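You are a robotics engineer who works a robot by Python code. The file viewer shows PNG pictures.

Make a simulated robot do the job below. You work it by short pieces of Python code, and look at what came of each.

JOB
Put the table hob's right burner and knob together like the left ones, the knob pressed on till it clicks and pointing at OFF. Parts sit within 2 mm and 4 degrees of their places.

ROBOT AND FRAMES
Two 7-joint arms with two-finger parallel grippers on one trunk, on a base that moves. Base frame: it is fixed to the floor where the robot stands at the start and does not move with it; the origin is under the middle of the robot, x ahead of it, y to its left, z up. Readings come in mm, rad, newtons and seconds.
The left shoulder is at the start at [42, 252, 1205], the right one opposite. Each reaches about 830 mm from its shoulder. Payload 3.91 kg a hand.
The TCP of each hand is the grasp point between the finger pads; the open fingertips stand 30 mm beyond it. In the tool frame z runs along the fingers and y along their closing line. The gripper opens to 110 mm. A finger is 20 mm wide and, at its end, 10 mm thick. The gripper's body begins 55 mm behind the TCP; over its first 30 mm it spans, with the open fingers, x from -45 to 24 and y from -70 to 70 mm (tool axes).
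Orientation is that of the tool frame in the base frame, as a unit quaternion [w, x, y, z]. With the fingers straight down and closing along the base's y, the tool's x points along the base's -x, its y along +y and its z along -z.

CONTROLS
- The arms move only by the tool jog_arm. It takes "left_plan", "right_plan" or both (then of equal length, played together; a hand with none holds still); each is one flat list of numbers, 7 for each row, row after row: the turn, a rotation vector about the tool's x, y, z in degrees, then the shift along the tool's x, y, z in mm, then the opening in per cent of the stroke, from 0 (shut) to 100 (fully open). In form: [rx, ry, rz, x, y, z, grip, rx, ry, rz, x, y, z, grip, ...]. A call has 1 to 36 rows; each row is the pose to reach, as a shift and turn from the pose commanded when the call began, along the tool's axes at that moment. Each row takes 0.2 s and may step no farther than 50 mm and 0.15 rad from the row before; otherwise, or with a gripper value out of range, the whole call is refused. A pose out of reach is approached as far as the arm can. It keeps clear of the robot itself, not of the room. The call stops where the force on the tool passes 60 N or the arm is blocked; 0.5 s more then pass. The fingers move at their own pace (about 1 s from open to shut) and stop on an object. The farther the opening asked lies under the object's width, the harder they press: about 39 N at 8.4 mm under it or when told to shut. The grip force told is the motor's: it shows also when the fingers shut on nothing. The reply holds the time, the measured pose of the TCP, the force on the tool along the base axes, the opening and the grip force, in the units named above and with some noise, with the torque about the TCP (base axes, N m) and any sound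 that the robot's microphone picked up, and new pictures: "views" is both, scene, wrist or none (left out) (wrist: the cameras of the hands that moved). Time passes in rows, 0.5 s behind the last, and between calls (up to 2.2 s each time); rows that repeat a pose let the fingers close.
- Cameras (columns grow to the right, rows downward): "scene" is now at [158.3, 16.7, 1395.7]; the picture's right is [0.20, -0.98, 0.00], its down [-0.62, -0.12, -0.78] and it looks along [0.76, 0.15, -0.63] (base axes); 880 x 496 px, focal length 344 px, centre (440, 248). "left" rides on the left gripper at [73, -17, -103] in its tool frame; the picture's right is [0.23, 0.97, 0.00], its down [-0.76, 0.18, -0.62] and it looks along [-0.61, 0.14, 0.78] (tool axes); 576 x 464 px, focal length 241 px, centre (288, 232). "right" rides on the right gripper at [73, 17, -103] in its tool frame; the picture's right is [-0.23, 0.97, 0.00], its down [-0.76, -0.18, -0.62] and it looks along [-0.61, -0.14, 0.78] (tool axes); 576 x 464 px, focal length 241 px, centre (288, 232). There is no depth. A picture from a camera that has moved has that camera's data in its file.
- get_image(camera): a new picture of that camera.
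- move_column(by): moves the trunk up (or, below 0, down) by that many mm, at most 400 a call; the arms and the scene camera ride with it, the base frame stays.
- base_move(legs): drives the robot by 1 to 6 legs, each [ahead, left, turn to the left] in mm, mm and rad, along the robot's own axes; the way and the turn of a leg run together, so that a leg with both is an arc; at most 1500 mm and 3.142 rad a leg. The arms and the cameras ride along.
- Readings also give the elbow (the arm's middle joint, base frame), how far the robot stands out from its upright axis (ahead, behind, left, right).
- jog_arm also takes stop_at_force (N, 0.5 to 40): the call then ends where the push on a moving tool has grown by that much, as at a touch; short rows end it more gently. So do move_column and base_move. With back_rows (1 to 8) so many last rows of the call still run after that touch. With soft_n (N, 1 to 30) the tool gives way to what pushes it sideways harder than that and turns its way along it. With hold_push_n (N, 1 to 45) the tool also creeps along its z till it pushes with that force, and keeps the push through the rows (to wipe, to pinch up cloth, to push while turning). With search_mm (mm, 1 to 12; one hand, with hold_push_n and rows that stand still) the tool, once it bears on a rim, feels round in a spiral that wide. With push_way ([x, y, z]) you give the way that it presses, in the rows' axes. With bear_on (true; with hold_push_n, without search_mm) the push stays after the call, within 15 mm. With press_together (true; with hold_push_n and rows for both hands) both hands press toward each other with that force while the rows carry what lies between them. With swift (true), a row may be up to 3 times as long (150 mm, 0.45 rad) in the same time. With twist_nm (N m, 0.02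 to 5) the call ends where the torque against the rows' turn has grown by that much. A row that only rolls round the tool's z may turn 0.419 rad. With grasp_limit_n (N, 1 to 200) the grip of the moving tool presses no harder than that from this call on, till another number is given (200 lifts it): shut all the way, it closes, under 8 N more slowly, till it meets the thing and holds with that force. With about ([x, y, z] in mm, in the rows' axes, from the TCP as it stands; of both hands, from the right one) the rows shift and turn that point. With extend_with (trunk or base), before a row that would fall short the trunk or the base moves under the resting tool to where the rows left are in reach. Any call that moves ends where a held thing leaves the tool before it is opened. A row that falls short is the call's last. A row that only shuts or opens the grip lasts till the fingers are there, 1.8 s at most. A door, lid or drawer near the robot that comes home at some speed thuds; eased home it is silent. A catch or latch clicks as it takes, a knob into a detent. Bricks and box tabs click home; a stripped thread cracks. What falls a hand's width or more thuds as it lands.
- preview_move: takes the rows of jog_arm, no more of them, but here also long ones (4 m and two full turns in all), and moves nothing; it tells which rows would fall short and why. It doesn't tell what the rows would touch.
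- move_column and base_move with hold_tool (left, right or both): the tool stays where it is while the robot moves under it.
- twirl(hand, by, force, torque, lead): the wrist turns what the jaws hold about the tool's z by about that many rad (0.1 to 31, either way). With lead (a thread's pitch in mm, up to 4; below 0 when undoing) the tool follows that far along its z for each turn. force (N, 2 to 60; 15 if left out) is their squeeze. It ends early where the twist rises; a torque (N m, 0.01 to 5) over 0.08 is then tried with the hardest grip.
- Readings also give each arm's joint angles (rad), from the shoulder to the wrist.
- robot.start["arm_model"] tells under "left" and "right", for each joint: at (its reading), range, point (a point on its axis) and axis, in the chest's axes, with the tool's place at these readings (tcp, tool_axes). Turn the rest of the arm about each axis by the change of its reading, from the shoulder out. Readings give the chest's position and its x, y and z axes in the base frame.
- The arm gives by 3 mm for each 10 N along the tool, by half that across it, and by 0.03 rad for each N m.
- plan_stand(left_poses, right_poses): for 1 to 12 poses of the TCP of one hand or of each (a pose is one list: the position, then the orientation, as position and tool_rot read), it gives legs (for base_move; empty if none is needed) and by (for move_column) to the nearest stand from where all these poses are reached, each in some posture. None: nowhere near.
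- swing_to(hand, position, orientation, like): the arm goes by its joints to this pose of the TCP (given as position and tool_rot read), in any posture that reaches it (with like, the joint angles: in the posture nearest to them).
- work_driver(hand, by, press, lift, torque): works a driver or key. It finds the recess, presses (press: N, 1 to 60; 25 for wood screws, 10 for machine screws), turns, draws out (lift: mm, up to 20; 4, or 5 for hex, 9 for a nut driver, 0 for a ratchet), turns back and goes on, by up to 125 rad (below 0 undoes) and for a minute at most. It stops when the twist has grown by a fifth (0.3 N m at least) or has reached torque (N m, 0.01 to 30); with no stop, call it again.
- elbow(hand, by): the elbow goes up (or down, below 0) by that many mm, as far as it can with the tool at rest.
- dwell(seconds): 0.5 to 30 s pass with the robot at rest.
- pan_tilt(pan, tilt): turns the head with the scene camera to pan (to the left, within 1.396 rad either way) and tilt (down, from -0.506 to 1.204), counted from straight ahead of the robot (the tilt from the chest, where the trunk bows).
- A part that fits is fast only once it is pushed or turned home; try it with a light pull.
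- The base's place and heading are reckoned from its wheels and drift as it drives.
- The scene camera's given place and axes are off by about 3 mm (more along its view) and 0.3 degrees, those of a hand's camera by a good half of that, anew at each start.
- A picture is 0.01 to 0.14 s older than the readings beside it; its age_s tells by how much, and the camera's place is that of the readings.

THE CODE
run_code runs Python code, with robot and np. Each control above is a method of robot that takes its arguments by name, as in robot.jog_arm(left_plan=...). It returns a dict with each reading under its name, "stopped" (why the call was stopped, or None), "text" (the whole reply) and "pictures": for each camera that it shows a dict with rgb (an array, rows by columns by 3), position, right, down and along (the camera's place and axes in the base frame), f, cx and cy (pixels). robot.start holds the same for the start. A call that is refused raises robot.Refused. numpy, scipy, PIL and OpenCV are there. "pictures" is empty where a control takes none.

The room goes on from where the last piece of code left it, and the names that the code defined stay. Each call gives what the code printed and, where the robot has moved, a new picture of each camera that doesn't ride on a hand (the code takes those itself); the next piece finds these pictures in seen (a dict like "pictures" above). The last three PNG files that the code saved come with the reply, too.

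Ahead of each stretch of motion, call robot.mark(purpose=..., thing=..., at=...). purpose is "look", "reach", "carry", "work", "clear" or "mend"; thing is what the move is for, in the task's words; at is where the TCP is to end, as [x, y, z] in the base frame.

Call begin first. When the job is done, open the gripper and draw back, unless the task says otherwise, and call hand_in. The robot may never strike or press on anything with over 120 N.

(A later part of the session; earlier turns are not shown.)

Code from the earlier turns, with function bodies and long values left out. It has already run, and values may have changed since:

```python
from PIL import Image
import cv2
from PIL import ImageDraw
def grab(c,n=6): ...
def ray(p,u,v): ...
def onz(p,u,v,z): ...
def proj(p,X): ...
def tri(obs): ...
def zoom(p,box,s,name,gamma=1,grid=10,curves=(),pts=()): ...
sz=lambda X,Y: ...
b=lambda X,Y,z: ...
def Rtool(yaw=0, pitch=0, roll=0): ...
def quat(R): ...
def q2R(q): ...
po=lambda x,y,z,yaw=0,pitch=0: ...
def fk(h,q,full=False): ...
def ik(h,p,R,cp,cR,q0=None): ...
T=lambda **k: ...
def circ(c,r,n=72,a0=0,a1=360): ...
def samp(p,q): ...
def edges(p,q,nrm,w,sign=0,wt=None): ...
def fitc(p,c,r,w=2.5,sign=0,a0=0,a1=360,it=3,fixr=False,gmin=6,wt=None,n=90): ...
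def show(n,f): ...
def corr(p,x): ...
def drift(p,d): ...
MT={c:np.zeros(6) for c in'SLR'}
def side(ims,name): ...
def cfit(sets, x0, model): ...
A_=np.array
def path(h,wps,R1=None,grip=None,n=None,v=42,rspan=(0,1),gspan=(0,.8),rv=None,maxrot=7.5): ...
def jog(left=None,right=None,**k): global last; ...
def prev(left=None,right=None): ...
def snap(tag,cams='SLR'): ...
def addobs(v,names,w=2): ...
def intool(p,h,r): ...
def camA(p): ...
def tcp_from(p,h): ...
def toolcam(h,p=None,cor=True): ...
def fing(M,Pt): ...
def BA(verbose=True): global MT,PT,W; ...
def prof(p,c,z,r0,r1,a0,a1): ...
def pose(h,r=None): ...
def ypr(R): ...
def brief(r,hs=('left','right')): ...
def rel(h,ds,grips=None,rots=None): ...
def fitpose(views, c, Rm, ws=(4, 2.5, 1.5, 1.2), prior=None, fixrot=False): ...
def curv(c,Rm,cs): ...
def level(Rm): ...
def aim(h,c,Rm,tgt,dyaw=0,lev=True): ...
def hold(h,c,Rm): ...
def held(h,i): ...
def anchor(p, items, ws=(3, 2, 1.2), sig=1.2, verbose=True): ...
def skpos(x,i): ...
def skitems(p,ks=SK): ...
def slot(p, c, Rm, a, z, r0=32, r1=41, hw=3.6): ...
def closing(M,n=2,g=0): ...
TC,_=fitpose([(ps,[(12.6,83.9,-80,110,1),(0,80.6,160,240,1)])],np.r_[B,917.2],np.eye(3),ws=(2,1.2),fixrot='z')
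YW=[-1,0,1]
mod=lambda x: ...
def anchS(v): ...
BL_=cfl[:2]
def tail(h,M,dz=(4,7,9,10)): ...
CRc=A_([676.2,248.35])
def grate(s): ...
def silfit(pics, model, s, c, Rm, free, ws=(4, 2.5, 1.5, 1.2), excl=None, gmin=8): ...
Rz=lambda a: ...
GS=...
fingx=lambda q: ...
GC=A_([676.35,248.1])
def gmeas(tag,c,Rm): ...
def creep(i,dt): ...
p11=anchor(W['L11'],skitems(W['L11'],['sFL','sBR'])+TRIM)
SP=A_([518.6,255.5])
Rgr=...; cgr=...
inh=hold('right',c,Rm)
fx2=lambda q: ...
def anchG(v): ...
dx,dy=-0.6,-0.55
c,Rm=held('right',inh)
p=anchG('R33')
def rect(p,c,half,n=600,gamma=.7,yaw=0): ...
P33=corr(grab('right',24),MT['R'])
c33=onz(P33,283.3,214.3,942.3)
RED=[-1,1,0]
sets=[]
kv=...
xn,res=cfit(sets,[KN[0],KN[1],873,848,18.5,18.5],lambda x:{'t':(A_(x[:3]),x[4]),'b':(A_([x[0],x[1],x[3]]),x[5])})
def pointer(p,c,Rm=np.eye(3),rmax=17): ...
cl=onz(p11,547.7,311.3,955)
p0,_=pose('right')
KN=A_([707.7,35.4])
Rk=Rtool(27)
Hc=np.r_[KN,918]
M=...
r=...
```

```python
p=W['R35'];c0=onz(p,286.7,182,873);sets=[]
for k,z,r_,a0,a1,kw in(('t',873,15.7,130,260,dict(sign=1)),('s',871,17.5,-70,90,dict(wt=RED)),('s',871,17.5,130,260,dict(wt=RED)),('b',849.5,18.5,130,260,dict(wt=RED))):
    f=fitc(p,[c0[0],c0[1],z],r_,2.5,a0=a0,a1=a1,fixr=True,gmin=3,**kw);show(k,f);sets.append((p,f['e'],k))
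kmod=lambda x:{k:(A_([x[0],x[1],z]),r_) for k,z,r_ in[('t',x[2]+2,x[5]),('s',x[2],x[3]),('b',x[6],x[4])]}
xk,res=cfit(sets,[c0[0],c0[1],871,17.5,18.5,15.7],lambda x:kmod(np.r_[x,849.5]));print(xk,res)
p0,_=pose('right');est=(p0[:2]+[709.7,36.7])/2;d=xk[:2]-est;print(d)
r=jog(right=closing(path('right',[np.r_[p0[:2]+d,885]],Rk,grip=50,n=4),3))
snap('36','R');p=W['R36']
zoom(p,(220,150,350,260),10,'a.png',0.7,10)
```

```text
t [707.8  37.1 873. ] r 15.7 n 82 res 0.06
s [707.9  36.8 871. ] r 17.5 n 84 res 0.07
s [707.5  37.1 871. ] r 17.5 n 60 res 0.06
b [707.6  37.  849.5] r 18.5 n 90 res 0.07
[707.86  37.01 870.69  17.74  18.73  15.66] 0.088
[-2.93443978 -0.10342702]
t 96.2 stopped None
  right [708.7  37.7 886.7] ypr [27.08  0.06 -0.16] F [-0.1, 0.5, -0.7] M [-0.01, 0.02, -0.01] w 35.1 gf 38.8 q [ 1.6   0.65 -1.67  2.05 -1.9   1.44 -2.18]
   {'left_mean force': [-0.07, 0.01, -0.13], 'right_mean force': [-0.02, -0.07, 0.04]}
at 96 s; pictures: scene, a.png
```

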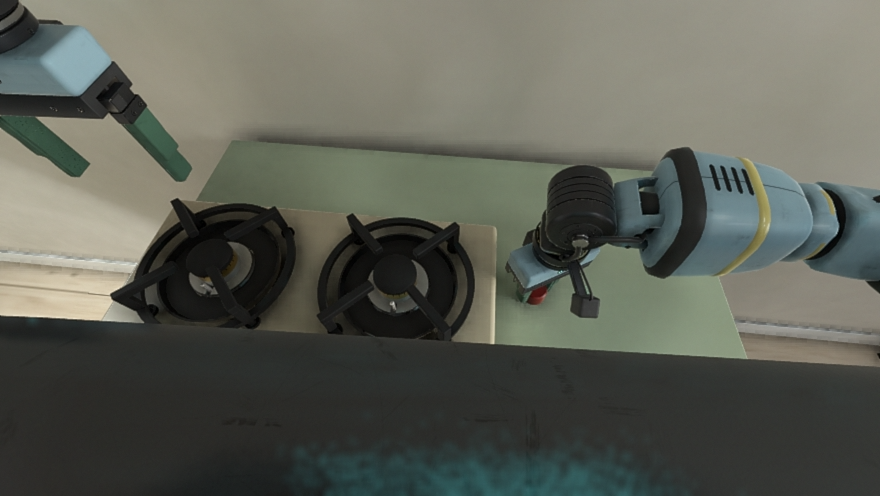

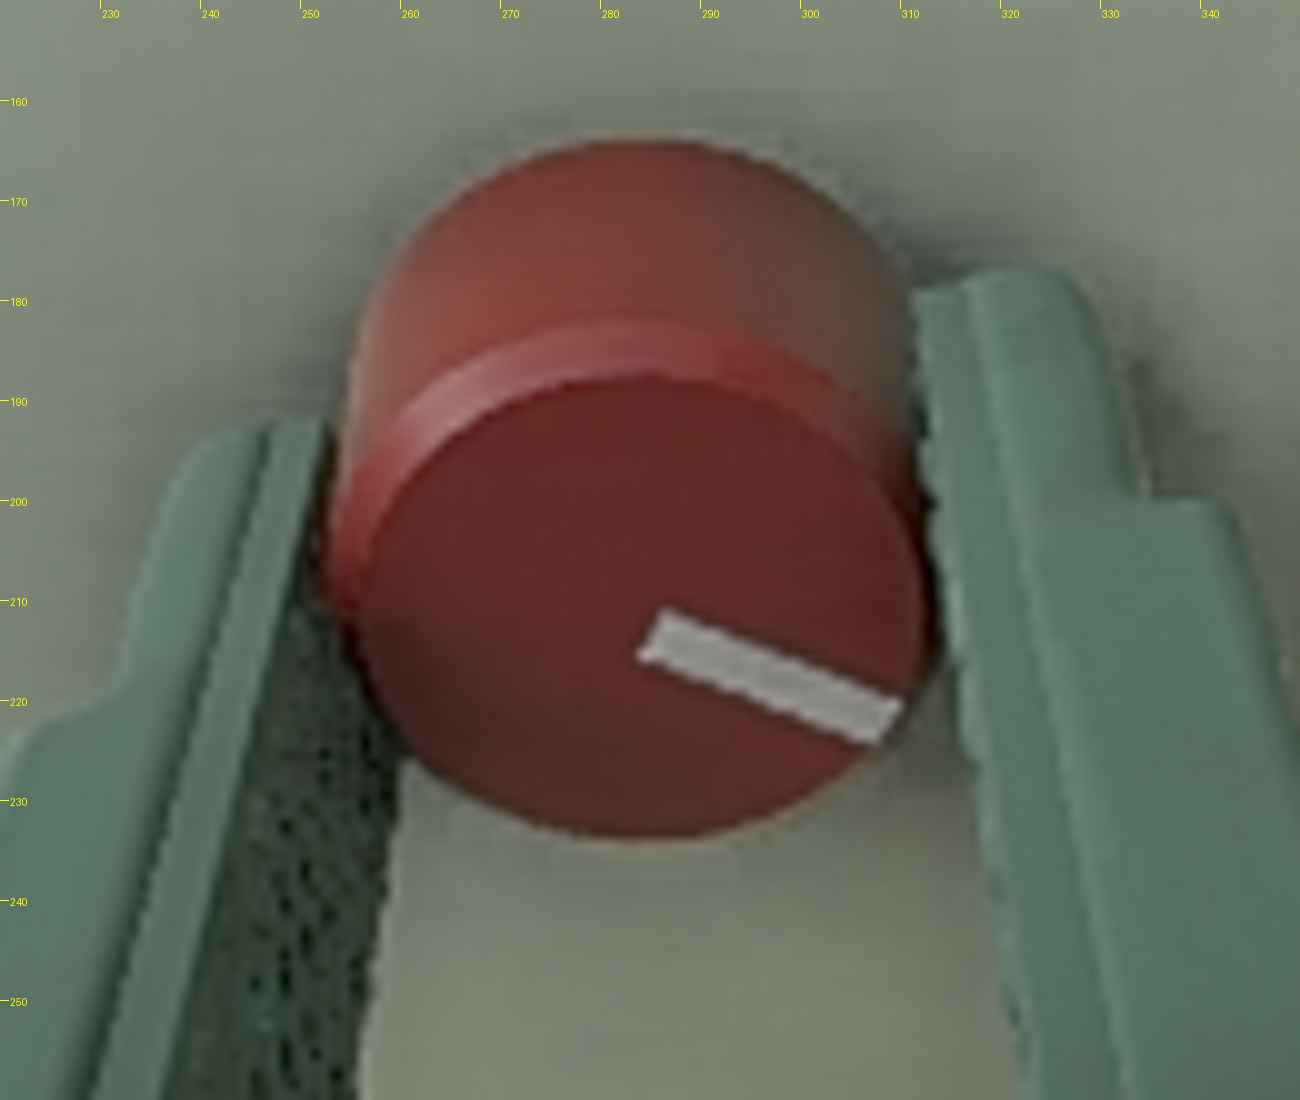

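```python
KNOB=[(23.2,15.66,130,260,1),(21.2,17.74,-40,70,RED),(21.2,17.74,130,260,RED),(0,18.73,130,260,RED)]
c0=onz(p,284.3,212,873.3);c0[2]=850.1
c,Rm=fitpose([(p,KNOB)],c0,np.eye(3),ws=(3,2,1.2),fixrot=True)
fitpose([(p,KNOB)],c,Rm,ws=(1.5,1.2))
a,_=pointer(p,c+[0,0,23.7],rmax=16)
Rm=Rm@Rz(a);KNOB=[(z,r_,a0-a,a1-a,s_) for z,r_,a0,a1,s_ in KNOB]
inh=hold('right',c,Rm);print(inh[0])
T1,R1=aim('right',c,Rm,[518.2,255,947],dyaw=-2.62-a);print(T1,ypr(R1))
R1=Rtool(ypr(R1)[0]);p0,_=pose('right')
M=tail('right',path('right',[p0+[-8,0,60],[630,65,1025],[545,175,1045],T1+[2,-10,45],T1+[0,0,12]],R1,rspan=(.08,.9)),dz=(5,9.5,12))
print(len(M));r=prev(right=M)
if 'every row' in r['text']:
    robot.mark(purpose='carry',thing="right knob",at=(T1-[0,0,6]).tolist())
    r=jog(right=M);snap('37','R')
    c,Rm=held('right',inh);print(c)
    zoom(W['R37'],(225,125,355,255),11,'a.png',0.6,10,curves=curv(c,Rm,KNOB))
    zoom(W['R37'],(0,0,576,300),3,'b.png',0.7,20)
```

```text
pose [707.5   36.84 850.74] tilt(n_x,n_y deg) [0. 0.] res 0.1 inl 138 142
pose [707.52  36.72 850.74] tilt(n_x,n_y deg) [-0.06  0.41] res 0.1 inl 138 142
pointer axis 79.3 centroid dir 77.9 r 8.4 len 15.3
[ 1.52117847 -0.13669557 35.98178413]
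[519.2498272  253.92387242 982.98279131] [-54.82   0.06  -0.16]
21
every row is in reach
t 100.7 stopped None
  right [518.8 253.2 984.1] ypr [-54.7   -0.11  -0.2 ] F [-0.5, -1.0, -1.2] M [0.02, 0.0, -0.02] w 35.1 gf 38.5 q [ 1.79 -0.15 -1.63  2.11 -1.68  1.58  0.07]
[517.66451673 254.34376065 948.14187016]
at 101 s; pictures: scene, a.png, b.png
```

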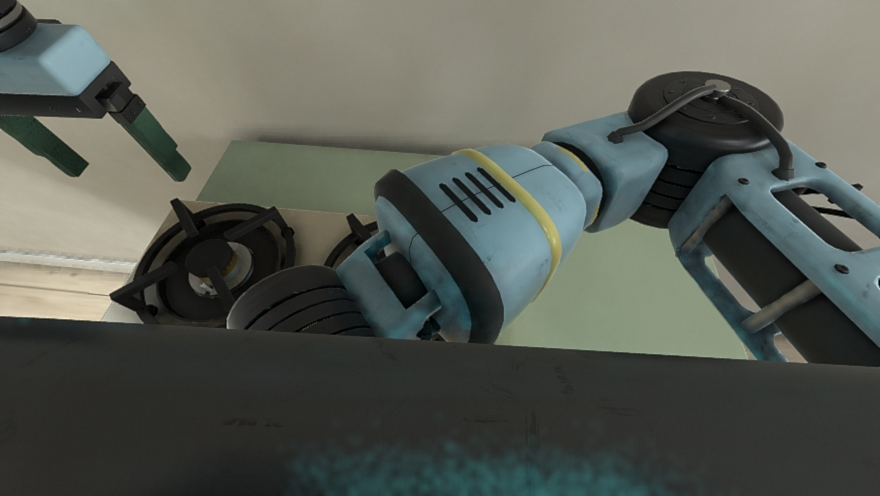

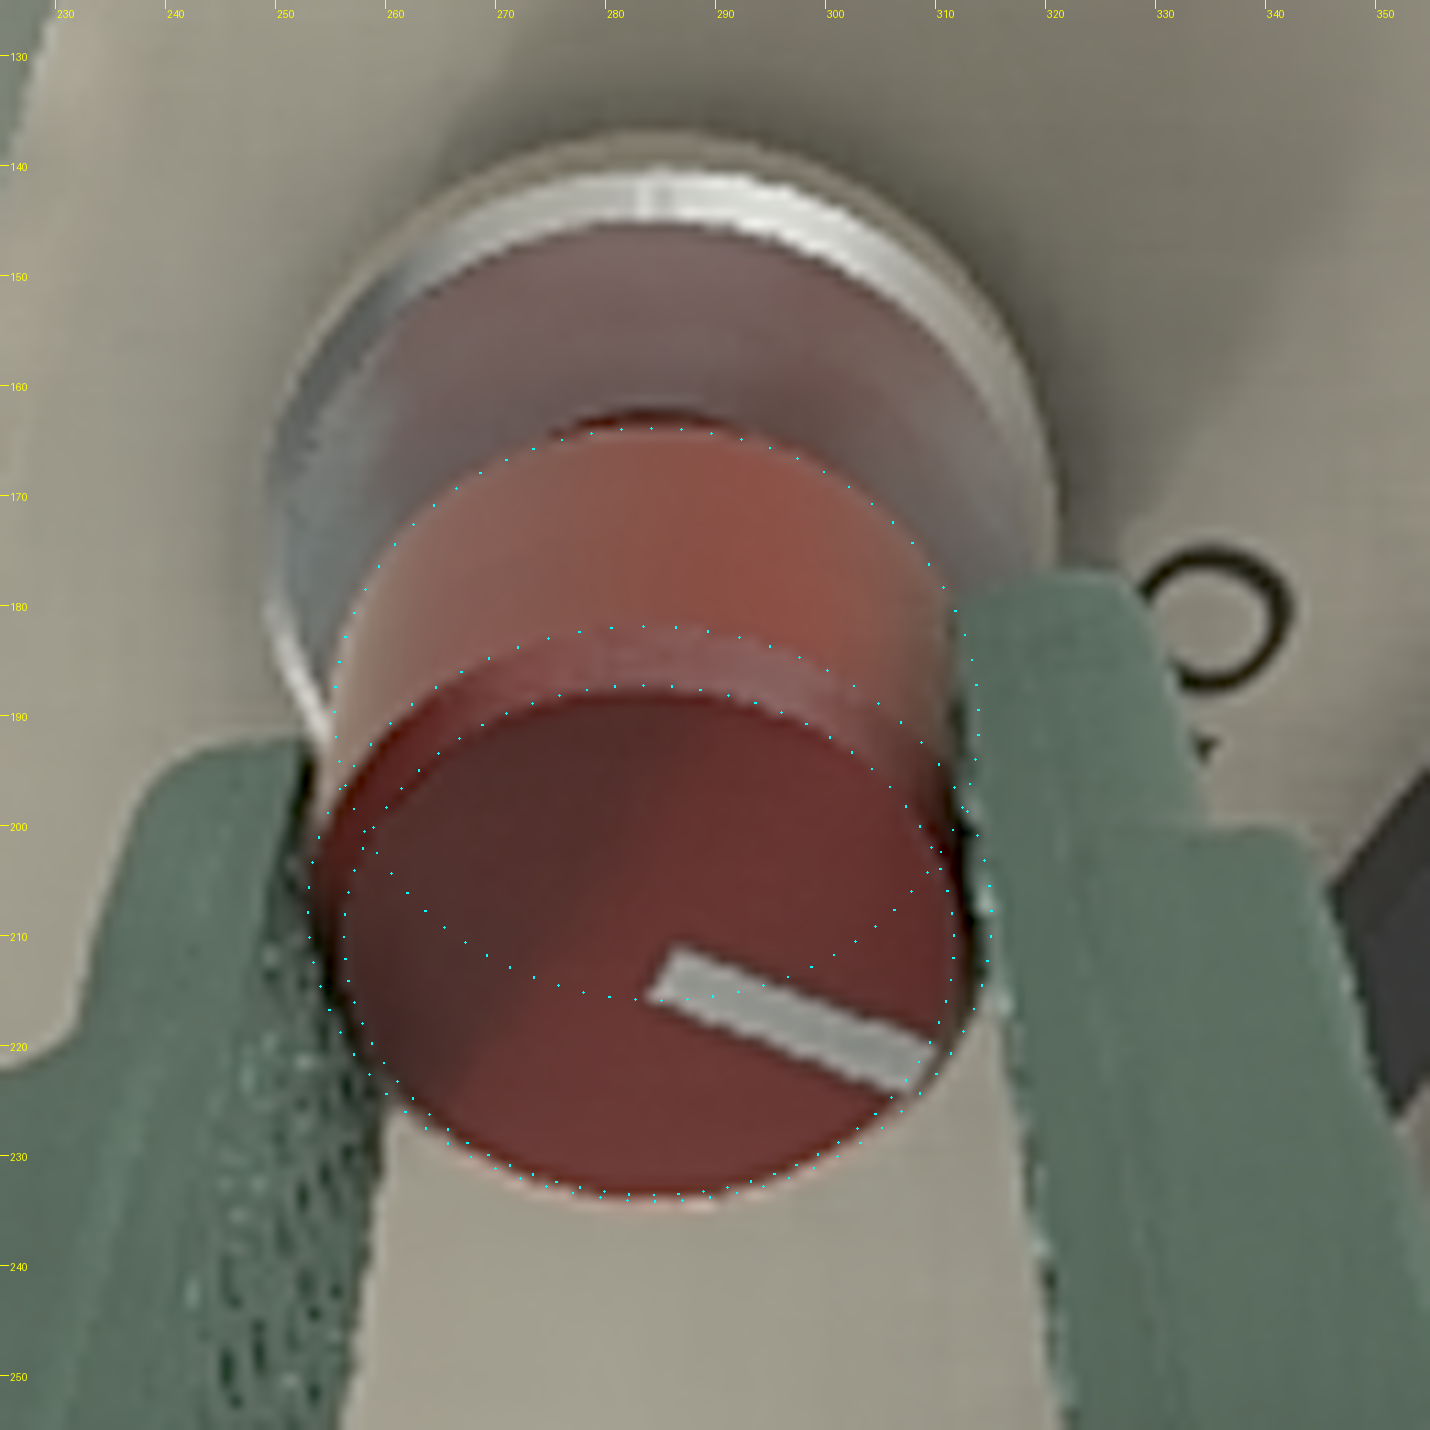

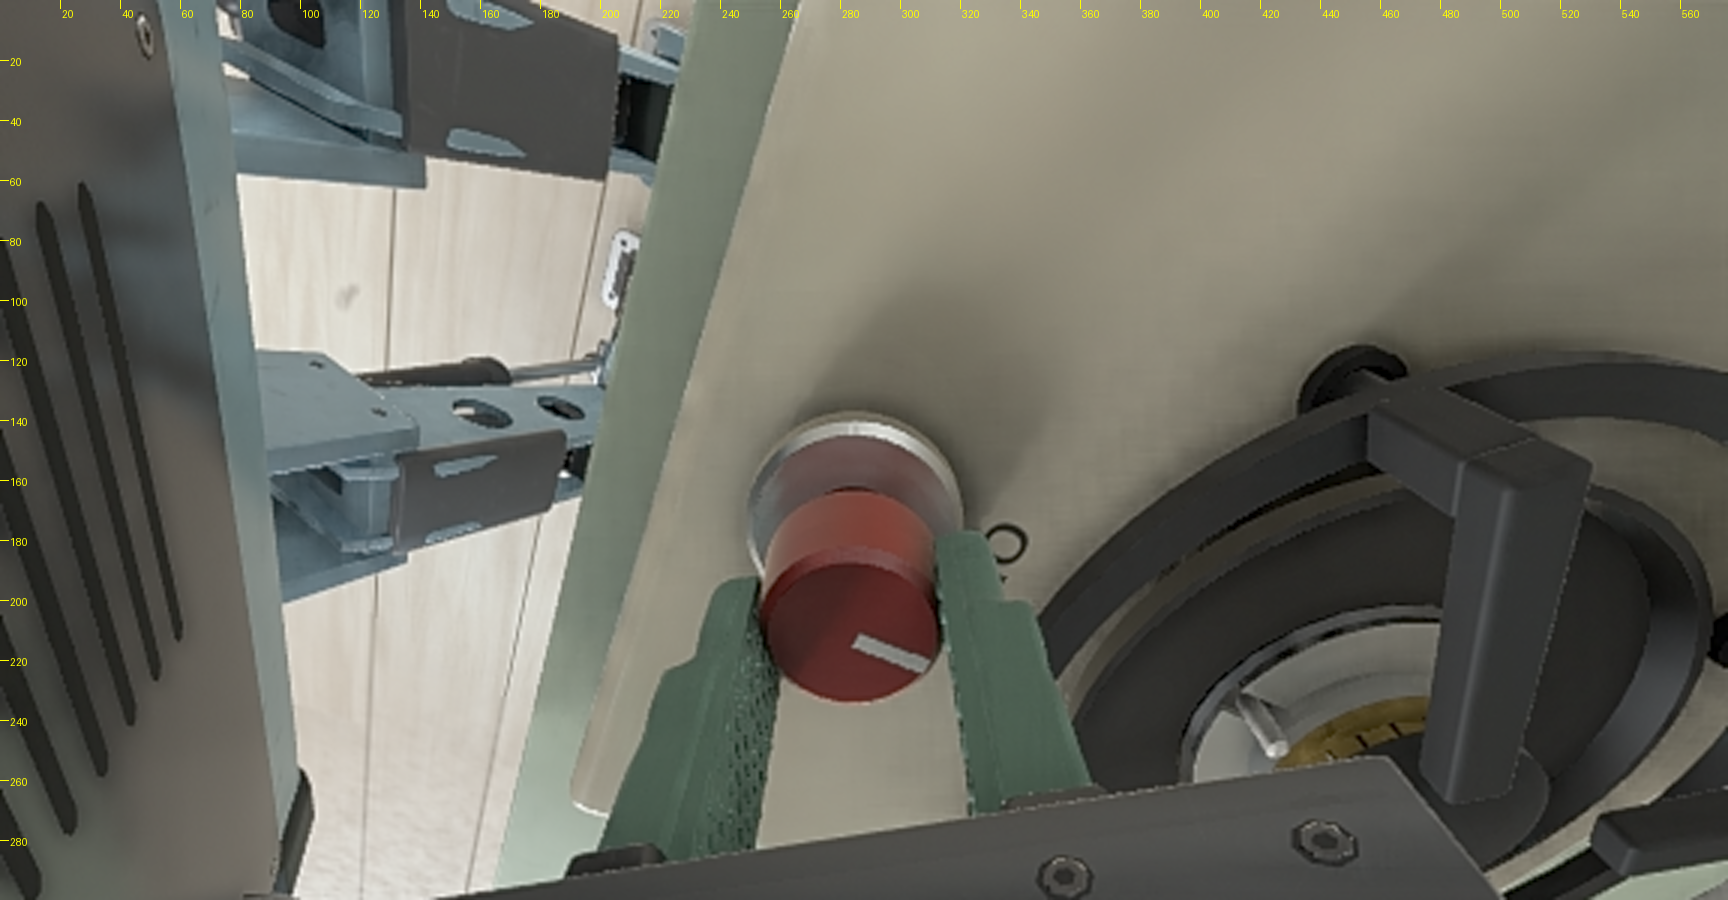

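```python
BN=[(8,23.85,60,135,1),(5.8,25.85,60,135,-1),(0,25.85,70,150,-1)]
BF=BN+[(8,12.2,0,360,1),(8,23.85,-130,0,1)]
I3=np.eye(3)
b33,_=fitpose([(P33,BF)],[518.1,254.3,920.1],I3,ws=(2,1.2),fixrot=True)
b34,_=fitpose([(W['R34'],BF)],onz(W['R34'],287,178.7,928)-[0,0,8],I3,ws=(2,1.2),fixrot=True)
b34n,_=fitpose([(W['R34'],BN)],b34,I3,ws=(2,1.2),fixrot='z')
for pp,b_,uv in((P33,b33,(283.4,215.2)),(W['R34'],b34,(286.3,188.6))):
    o,d=ray(pp,*uv);t=((b_-o)[:2]@d[:2])/(d[:2]@d[:2]);print('spindle tip rel bezel',(o+t*d-b_).round(2),'boss',(fitc(pp,b_+[0,0,9.7],10.7,1.2,1,60,110,fixr=True,gmin=2)['c']-b_).round(2))
# shift between pictures 34 and 37 from the static scene
g34,g37=anchG('R34'),anchG('R37')
dd=(g34['position']-W['R34']['position'])-(g37['position']-W['R37']['position']);print('predicted',b34+dd)
b37,_=fitpose([(W['R37'],BN)],b34+dd,I3,ws=(2.5,1.5,1.2),fixrot='z');b37=b37+b34-b34n
ck,_=fitpose([(W['R37'],KNOB[:2]+KNOB[3:])],c,Rm,ws=(1.5,1.2),fixrot='z')
print('bezel - knob',b37-ck);pointer(W['R37'],ck+[0,0,23.7],rmax=15)
# hob's direction as this camera sees it: front edge
q=np.linspace([264,8],[197,225],30);n_=np.tile([.955,.295],(30,1));e,g=edges(W['R37'],q,n_,4,wt=[1,-1,0]);X=A_([onz(W['R37'],*u,900) for u in e]);u=np.linalg.svd(X-X.mean(0))[2][0];print('front edge',np.degrees(np.arctan(u[0]/-u[1])))
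```

```text
pose [518.13 254.26 919.78] tilt(n_x,n_y deg) [0. 0.] res 0.16 inl 216 235
pose [516.99 253.19 920.12] tilt(n_x,n_y deg) [0. 0.] res 0.11 inl 212 229
pose [516.9  253.22 920.12] tilt(n_x,n_y deg) [0. 0.] res 0.21 inl 72 74
spindle tip rel bezel [-0.41 -0.15 21.55] boss [-1.16  0.31  9.7 ]
spindle tip rel bezel [-0.46 -0.17 21.71] boss [-0.33  0.11  9.7 ]
sil [673.29 245.09 917.69] ZYX [-4.753e+01  1.000e-02 -1.000e-01]  res 0.09 25 25
shift [ 2.19  3.39 -1.47]
sil [673.14 245.81 918.99] ZYX [-4.753e+01  1.000e-02 -1.000e-01]  res 0.11 26 27
shift [ 2.34  2.67 -2.77]
predicted [516.8370084  253.91539977 921.42582062]
pose [517.37 254.13 921.43] tilt(n_x,n_y deg) [0. 0.] res 0.21 inl 75 75
pose [517.68 254.35 948.14] tilt(n_x,n_y deg) [ 0.13 -0.11] res 0.28 inl 89 112
bezel - knob [ -0.22052778  -0.24646822 -26.71604955]
pointer axis -2.2 centroid dir -4.4 r 8.0 len 14.1
front edge -2.561323478555698
at 101 s; pictures: none, as the robot has not moved
```

```python
dx,dy=-0.65,-0.4;zs=(1,3,5,7,9,11,13,15,17)
robot.mark(purpose='carry',thing="right knob",at=(pose('right')[0]+[dx,dy,-17]).tolist())
r=jog(right=rel('right',[[dx,dy,-z] for z in zs],rots=[[0,0,-.3]]*len(zs)),stop_at_force=8);print(r['text'][-400:])
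def kmeas(tag):
    snap(tag,'R');p=W['R'+tag];c,Rm=held('right',inh)
    g=anchG('R'+tag);dd=(g34['position']-W['R34']['position'])-(g['position']-p['position'])
    b_,_=fitpose([(p,BN)],b34+dd,I3,ws=(2.5,1.5,1.2),fixrot='z')
    ck,Rk_=fitpose([(p,KNOB)],c,Rm,ws=(2.5,1.5,1.2),fixrot=True)
    print('knob - bezel (as gripped)',(c-b_).round(2),'(refit)',(ck-b_).round(2));pointer(p,ck+[0,0,23.7],rmax=15)
    zoom(p,(225,135,355,255),10,'a.png',0.6,10,curves=curv(c,Rm,KNOB))
kmeas('38')
```

```text
t 102.9 stopped None
  right [519.4 253.  966.5] ypr [-55.21  -0.16  -0.31] F [0.0, 0.3, 1.6] M [0.01, 0.01, -0.01] w 35.1 gf 38.7 q [ 1.77 -0.14 -1.68  2.1  -1.72  1.56  0.08]
 1.555, 0.075]
right_elbow: [687.6, -4.5, 1165.7]
right joints allow a turn about the tool's z of: [2.967, -0.524]
trunk travel left (down, up): [-463.0, 51.0]
robot x, y, heading: [327.0, 173.5, -0.002]
stands out: [435.0, 280.0, 626.0, 314.0]
chest position: [349.7, 171.2, 1214.1]
chest axes: [[0.9491, -0.0025, -0.315], [0.0027, 1.0, 0.0], [0.315, -0.0008, 0.9491]]
head pan, tilt: [0.061, 1.023]
sil [674.01 246.   917.73] ZYX [-4.753e+01  1.000e-02 -1.000e-01]  res 0.17 16 19
shift [ 1.47  2.48 -1.51]
pose [518.13 254.27 920.16] tilt(n_x,n_y deg) [0. 0.] res 0.18 inl 70 75
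pose [517.91 254.87 932.14] tilt(n_x,n_y deg) [ 0.25 -0.1 ] res 0.1 inl 107 118
knob - bezel (as gripped) [ 0.06 -0.11 10.35] (refit) [-0.22  0.6  11.98]
pointer axis -2.7 centroid dir -2.4 r 7.9 len 14.2
at 103 s; pictures: scene, a.png
```

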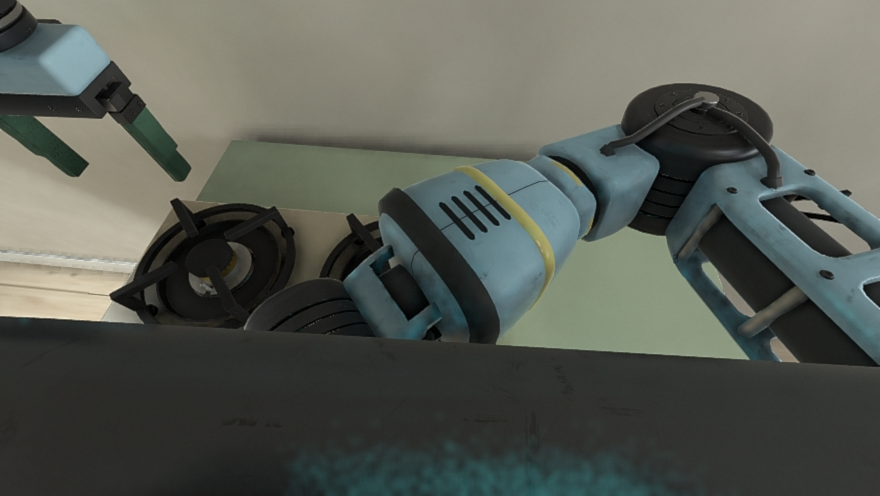

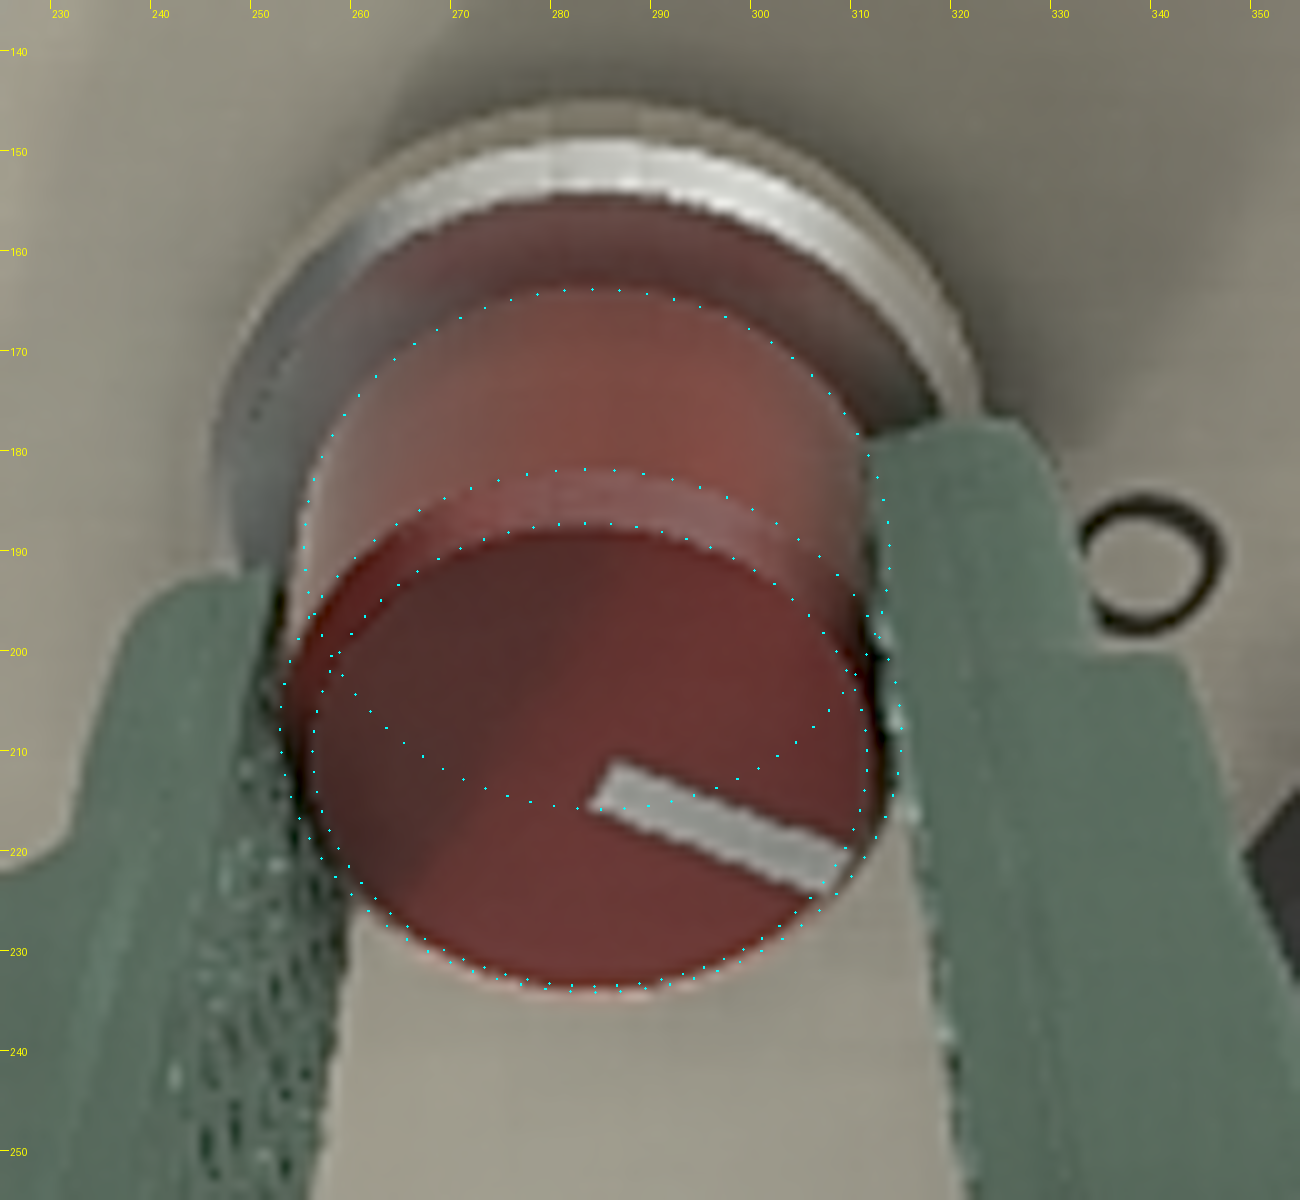

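```python
robot.mark(purpose='work',thing="right knob",at=(pose('right')[0]+[0,0,-2]).tolist())
r=jog(right=rel('right',[[0,0,-z] for z in(1.5,3,4.5,6,7.5,8.5)]),stop_at_force=28)
print([l for l in r['text'].split('\n') if not l.startswith(('left','right_j','chest','head','trunk','robot','stands'))])
kmeas('39')
```

```text
t 104.2 stopped None
  right [518.7 252.3 965.9] ypr [-55.18  -0.12  -0.08] F [0.5, -1.6, 20.6] M [-0.13, 0.02, -0.02] w 35.1 gf 39.0 q [ 1.76 -0.15 -1.68  2.1  -1.72  1.55  0.08]
   {'heard': 'snap'}
['clock: 104.2', 'right_position: [517.7, 252.2, 966.0]', 'right_tool_rot: [-0.001, 0.463, 0.886, 0.001]', 'right_wrist_force: [0.5, -1.6, 20.6]', 'right_moment: [-0.13, 0.02, -0.02]', 'right_grip_width: 35.1', 'right_grasp_force: 39.0', 'right_elbow: [687.6, -4.5, 1165.7]', "right joints allow a turn about the tool's z of: [2.967, -0.698]", 'heard: snap']
sil [673.38 245.25 918.8 ] ZYX [-4.753e+01  1.000e-02 -1.000e-01]  res 0.15 17 17
shift [ 2.1   3.23 -2.58]
pose [517.86 253.6  921.24] tilt(n_x,n_y deg) [0. 0.] res 0.2 inl 71 75
pose [517.46 254.08 931.23] tilt(n_x,n_y deg) [ 0.04 -0.2 ] res 0.21 inl 97 105
knob - bezel (as gripped) [-0.23 -0.07  8.65] (refit) [-0.4   0.49  9.99]
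pointer axis -2.8 centroid dir -3.0 r 7.9 len 14.3
at 104 s; pictures: scene, a.png
```

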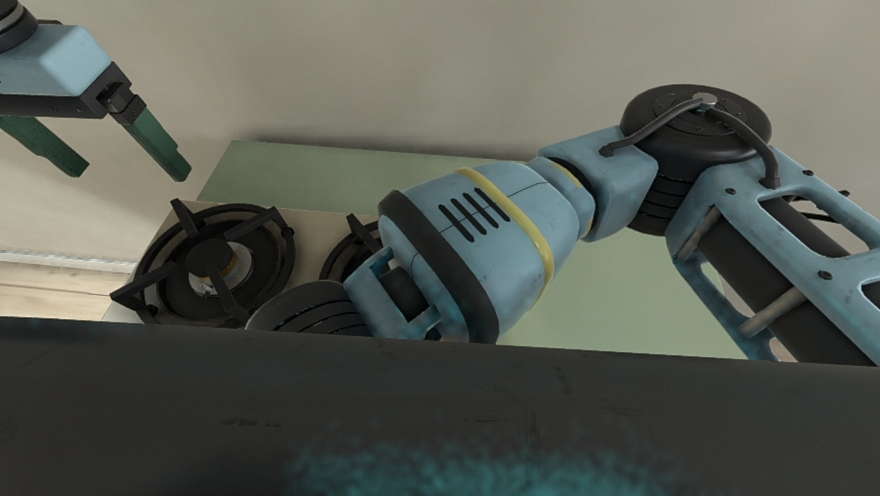

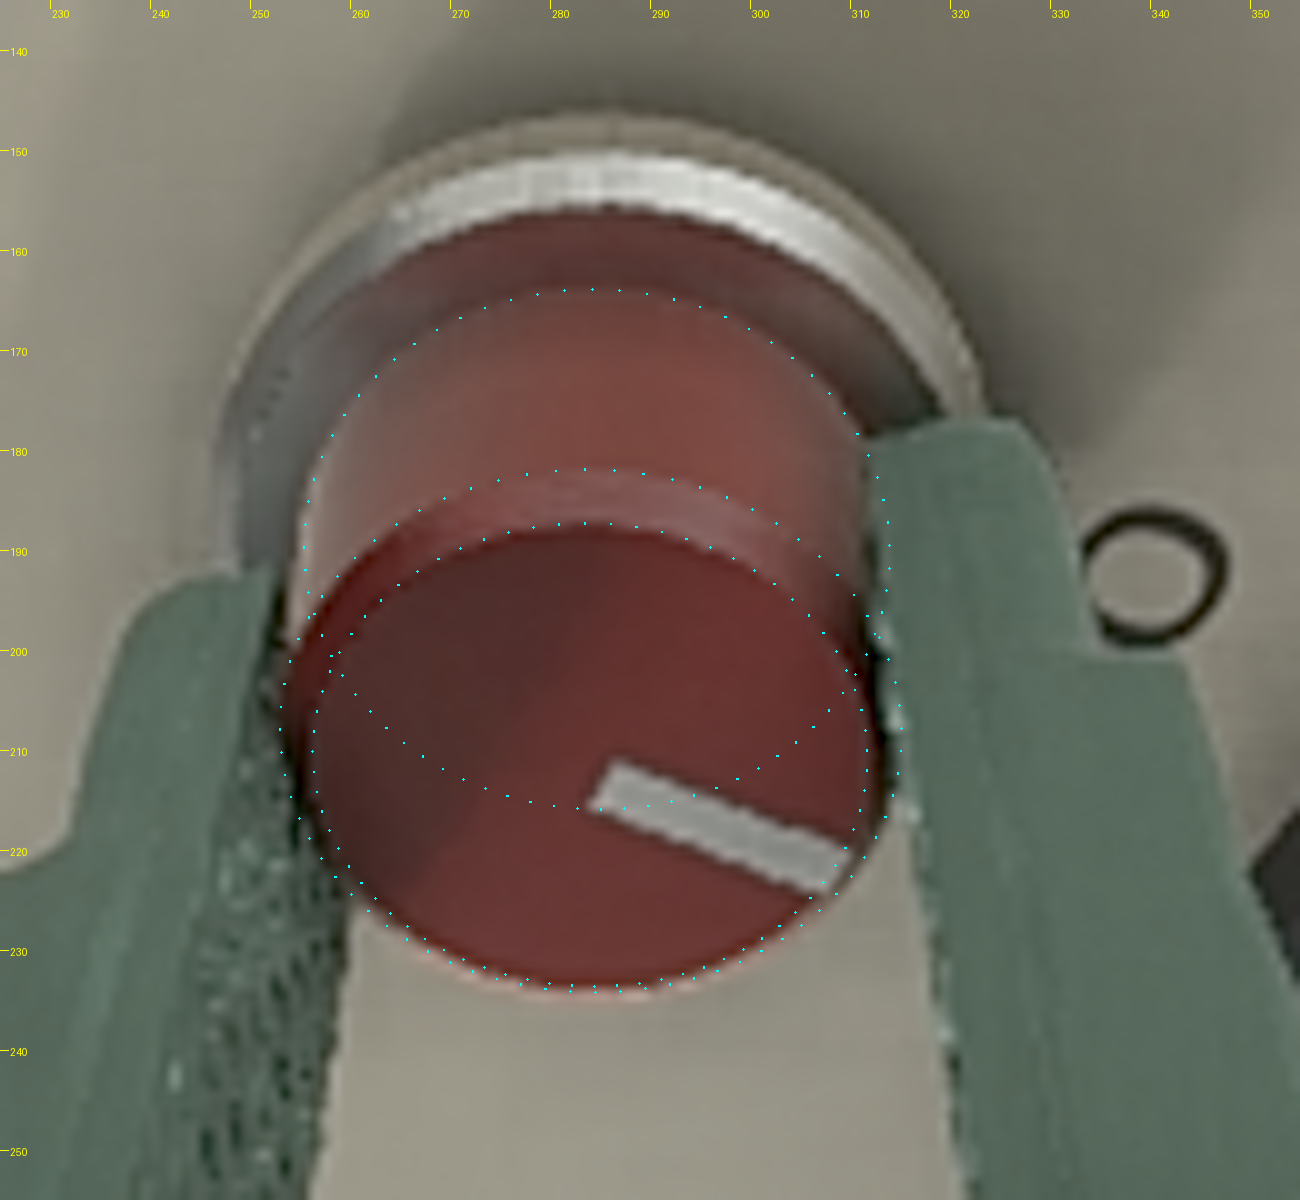

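```python
robot.mark(purpose='work',thing="right knob",at=pose('right')[0].tolist())
r=jog(right=rel('right',[[0,0,z] for z in(3.5,6.5,8,8.8,8.8,8.8)]))
kmeas('40')
```

```text
t 105.5 stopped None
  right [518.7 252.4 965.9] ypr [-5.522e+01 -5.000e-02 -5.000e-02] F [3.0, 1.2, -2.8] M [0.01, -0.02, -0.02] w 35.1 gf 39.2 q [ 1.77 -0.15 -1.68  2.11 -1.72  1.56  0.08]
   {'left_mean force': [-0.15, 0.15, 0.57], 'right_mean force': [2.08, 0.9, -3.25]}
sil [674.32 245.51 917.67] ZYX [-4.753e+01  1.000e-02 -1.000e-01]  res 0.12 19 19
shift [ 1.16  2.97 -1.45]
pose [518.07 253.31 920.1 ] tilt(n_x,n_y deg) [0. 0.] res 0.2 inl 72 75
pose [517.39 254.26 931.43] tilt(n_x,n_y deg) [-0.03 -0.15] res 0.19 inl 90 100
knob - bezel (as gripped) [-0.43  0.28  9.77] (refit) [-0.67  0.94 11.33]
pointer axis -2.8 centroid dir -2.7 r 7.9 len 14.3
at 106 s; pictures: scene, a.png
```

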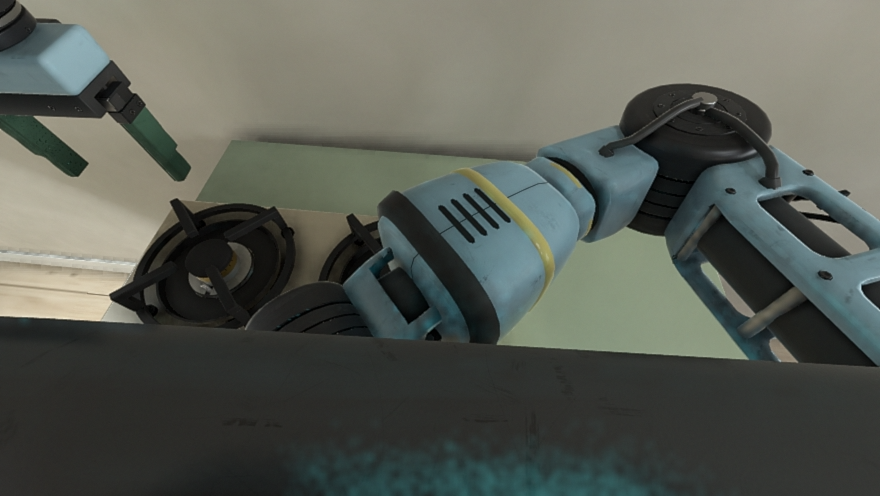

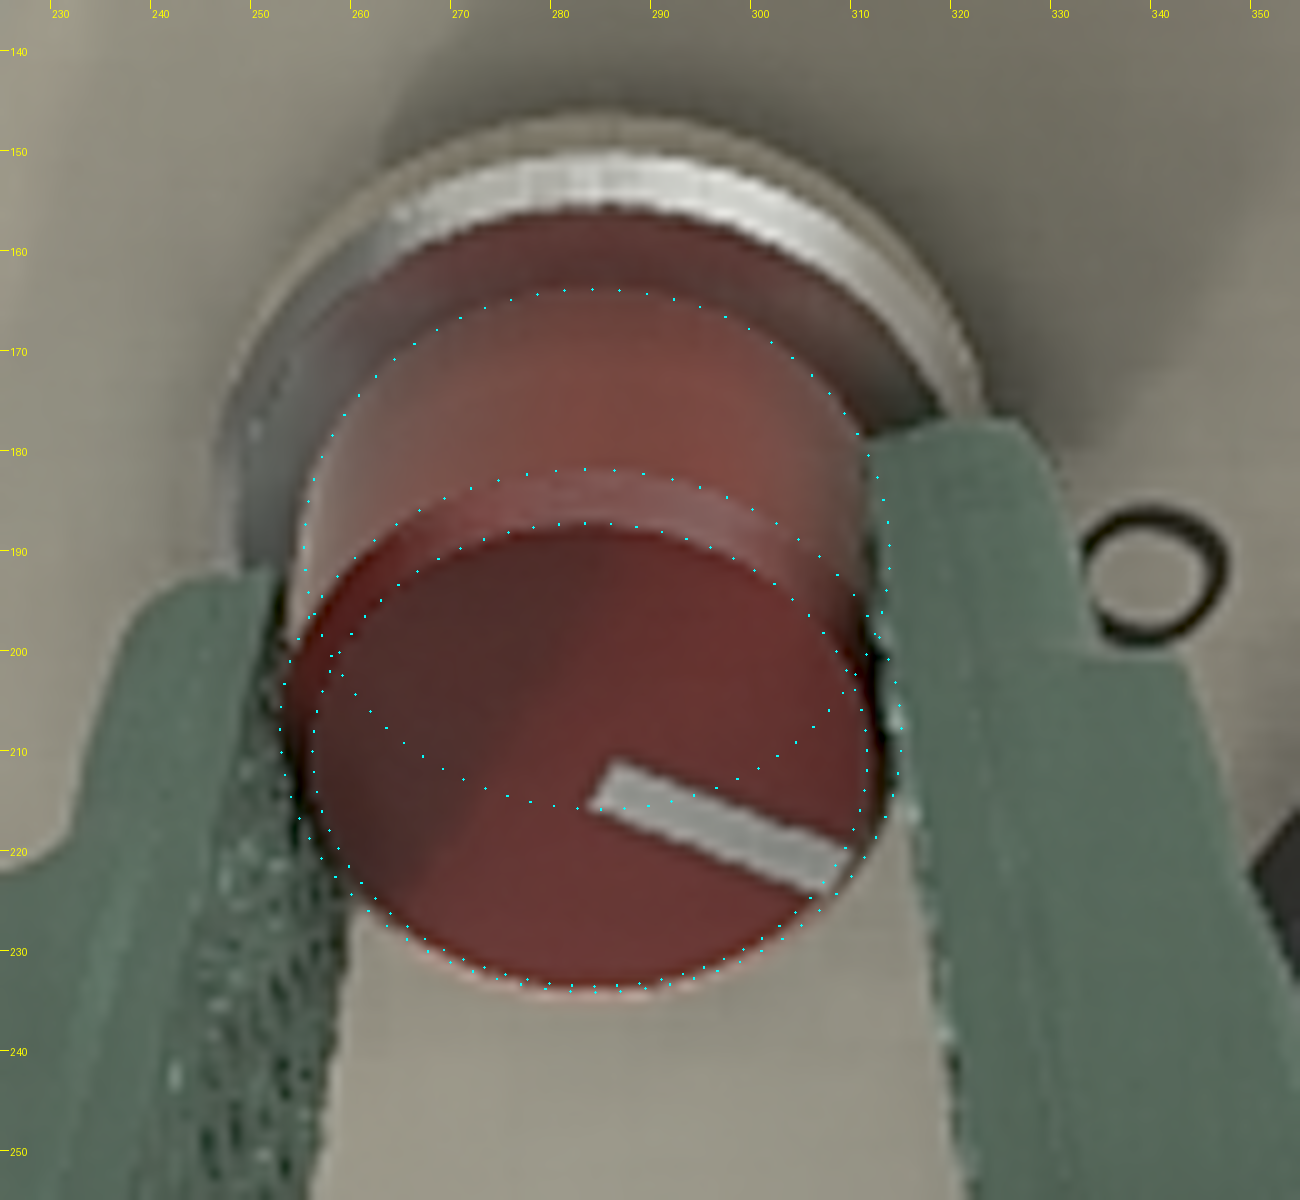

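```python
p0,_=pose('right')
robot.mark(purpose='clear',thing="right knob",at=(p0+[0,0,50]).tolist())
r=jog(right=rel('right',[[0,0,-.5],[0,0,2],[1,0,14],[3,-1,32],[6,-3,50]],[52,60,66,72,78]))
snap('41','R');p=W['R41']
g=anchG('R41');dd=(g34['position']-W['R34']['position'])-(g['position']-p['position'])
b_,_=fitpose([(p,BN+[(5.8,25.85,150,230,0),(5.8,25.85,-20,50,0)])],b34+dd,I3,ws=(2.5,1.5,1.2),fixrot='z')
ck,_=fitpose([(p,[(23.2,15.66,40,180,1),(21.2,17.74,-160,30,RED)])],b_+[0,0,9],I3,ws=(2.5,1.5,1.2),fixrot='z');print(ck-b_)
pointer(p,ck+[0,0,23.7],rmax=15)
# left knob for comparison (earlier side view)
LK=SP+(BL_-GC);bl,_=fitpose([(p11,[(0,25.85,-130,-20,1)])],np.r_[LK,917.2],I3,ws=(3,2,1.2),fixrot='z')
f=fitc(p11,bl+[0,0,32.3],15.66,3,0,40,170,wt=[0,1,1],fixr=True);print('left knob top above hob',cfit([(p11,f['e'],'a')],[32.],lambda x:{'a':(bl+[0,0,x[0]],15.66)}))
pointer(p11,bl+[0,0,32.8],rmax=13.5)
side([zoom(p,(230,110,350,220),8,None,0.7,10),rect(p,ck+[0,0,23.5],60,880,yaw=-2.6)],'a.png')
```

```text
t 107.1 stopped None
  right [ 523.2  249.8 1020.4] ypr [-55.28  -0.29   0.06] F [0.2, 0.0, 0.3] M [0.0, -0.01, -0.01] w 77.9 gf 0.1 q [ 1.84 -0.13 -1.54  2.12 -1.6   1.62  0.07]
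sil [673.46 245.99 918.69] ZYX [-4.753e+01  1.000e-02 -1.000e-01]  res 0.22 61 70
shift [ 2.02  2.49 -2.47]
pose [517.01 253.7  921.12] tilt(n_x,n_y deg) [0. 0.] res 0.15 inl 79 80
pose [516.74 252.74 930.12] tilt(n_x,n_y deg) [0. 0.] res 0.14 inl 65 83
[-0.27588131 -0.95124086  9.        ]
pointer axis -3.2 centroid dir 0.6 r 7.8 len 14.4
pose [531.97 513.   917.2 ] tilt(n_x,n_y deg) [0. 0.] res 0.09 inl 36 36
left knob top above hob (array([33.52]), 0.125)
pointer axis -1.8 centroid dir 15.7 r 6.8 len 13.6
at 107 s; pictures: scene, a.png
```

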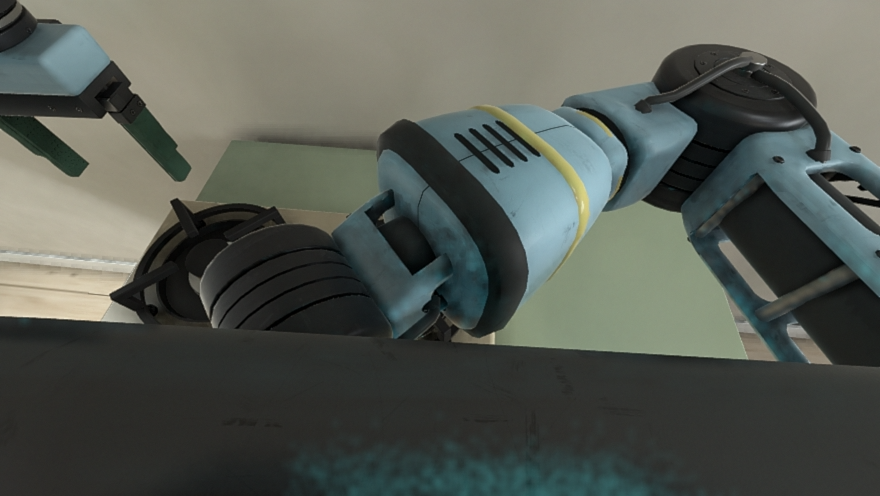

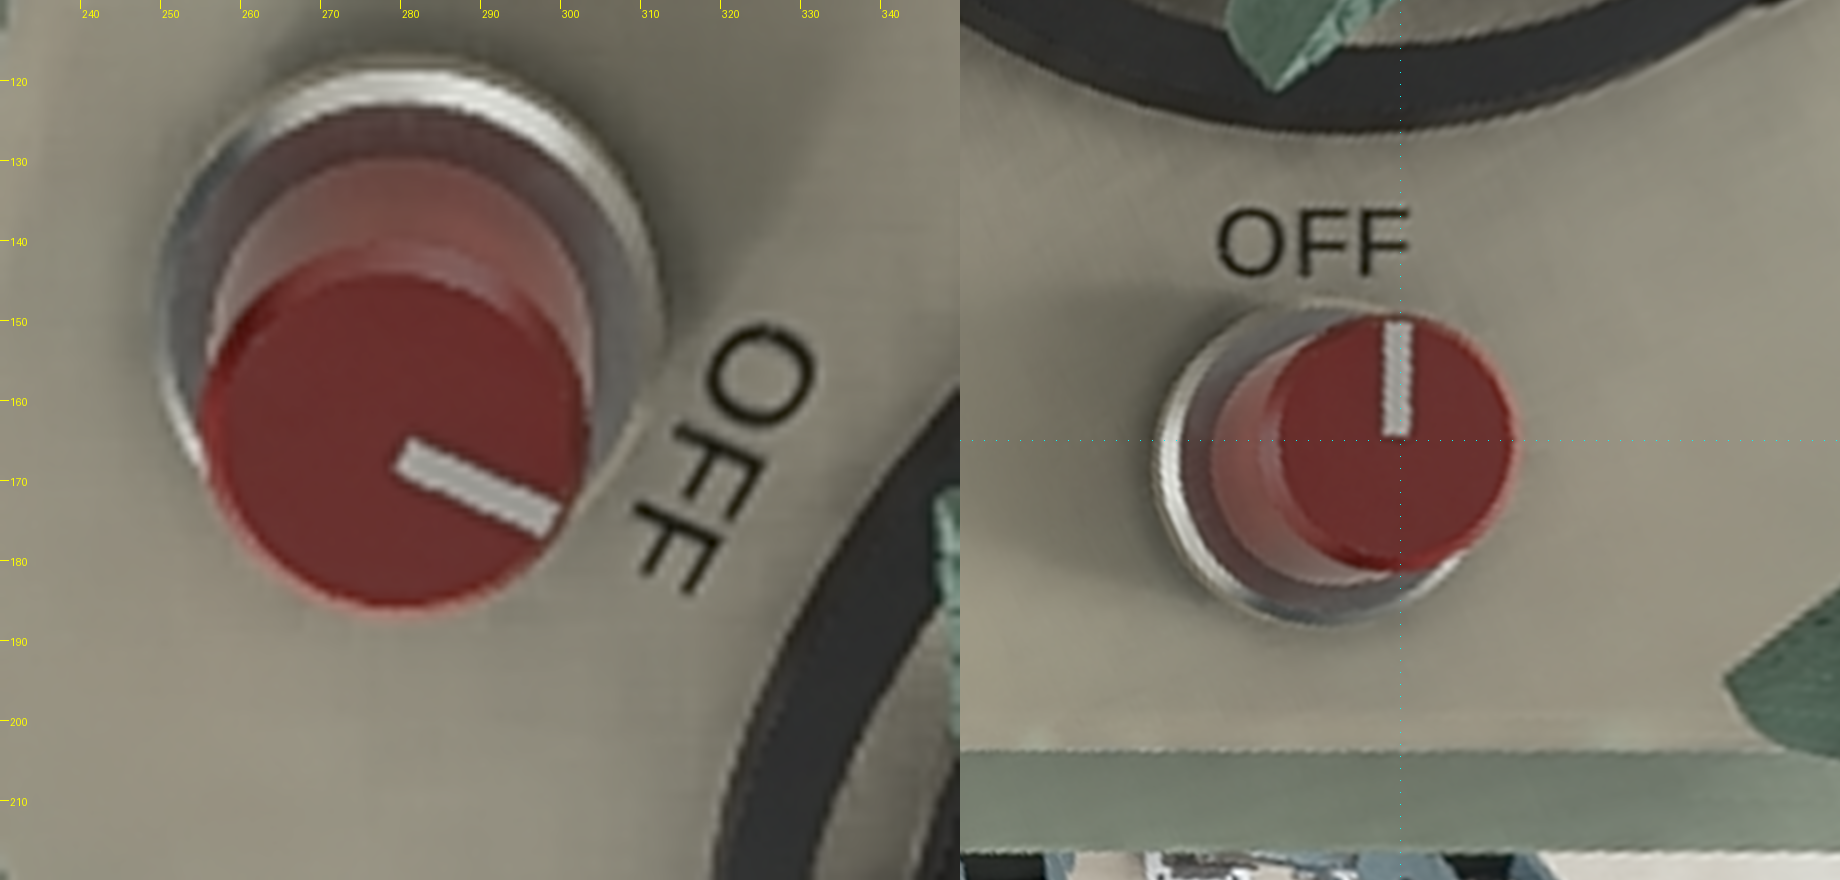

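```python
E=[620,20,1140]
M=path('right',[[550,185,1085],E],None,grip=100);r=prev(right=M)
if 'every row' in r['text']:
    robot.mark(purpose='clear',thing="right knob",at=E)
    r=jog(right=M)
snap('42','SL')
ps=anchor(W['S42'],[(np.r_[BL_,926.1],42.9,130,330,-1),(np.r_[676.3,248.25,926.1],42.9,90,310,-1)],ws=(2,1.5,1.2))
pl=anchor(W['L42'],[(np.r_[676.3,248.25,926.1],42.9,20,140,-1),(np.r_[BL_,926.1],42.9,0,360,-1)],ws=(3,2,1.2))
print('centre',GC)
print('support');silfit([ps,pl],grate,GS,cgr,Rgr,[0,1,2,3,4,5],ws=(2,1.2),excl=[lambda q:q[:,1]>325,None],gmin=14)
print('cap');fitpose([(ps,[(0,29.2,140,220,1)]),(pl,[(0,29.2,60,135,1)])],np.r_[CRc,951.4],I3,ws=(2,1.2),fixrot='z')
print('ring');fitpose([(ps,[(0,29.1,140,220,YW)]),(pl,[(0,29.1,60,140,YW)])],np.r_[CRc,939.3],I3,ws=(2,1.2),fixrot='z')
print('tray');fitpose([(ps,[(12.6,83.9,-100,110,1)]),(pl,[(12.6,83.9,-20,40,1)])],TC,I3,ws=(1.5,1.2),fixrot='z')
zoom(ps,(100,180,510,350),4,'a.png',0.6,0)
```

```text
every row is in reach
t 109.5 stopped None
  right [ 624.2   19.7 1136.7] ypr [-55.13  -0.46  -0.26] F [-0.1, -0.6, 0.0] M [0.03, 0.02, 0.0] w 100.2 gf 0.1 q [ 2.05  0.73 -1.27  2.36 -1.19  1.76 -0.5 ]
anchor shift [ 0.81  0.98 -0.62] res 0.18 55 59
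anchor shift [ 0.16  0.69 -0.73] res 0.19 75 76
centre [676.35 248.1 ]
support
sil [675.65 248.46 916.12] ZYX [-4.749e+01  1.000e-02 -2.000e-02]  res 0.17 269 287
cap
pose [677.36 249.38 951.4 ] tilt(n_x,n_y deg) [0. 0.] res 0.12 inl 47 48
ring
pose [677.16 249.17 939.3 ] tilt(n_x,n_y deg) [0. 0.] res 0.1 inl 52 52
tray
pose [676.47 247.67 917.2 ] tilt(n_x,n_y deg) [0. 0.] res 0.19 inl 69 71
at 110 s; pictures: scene, a.png
```

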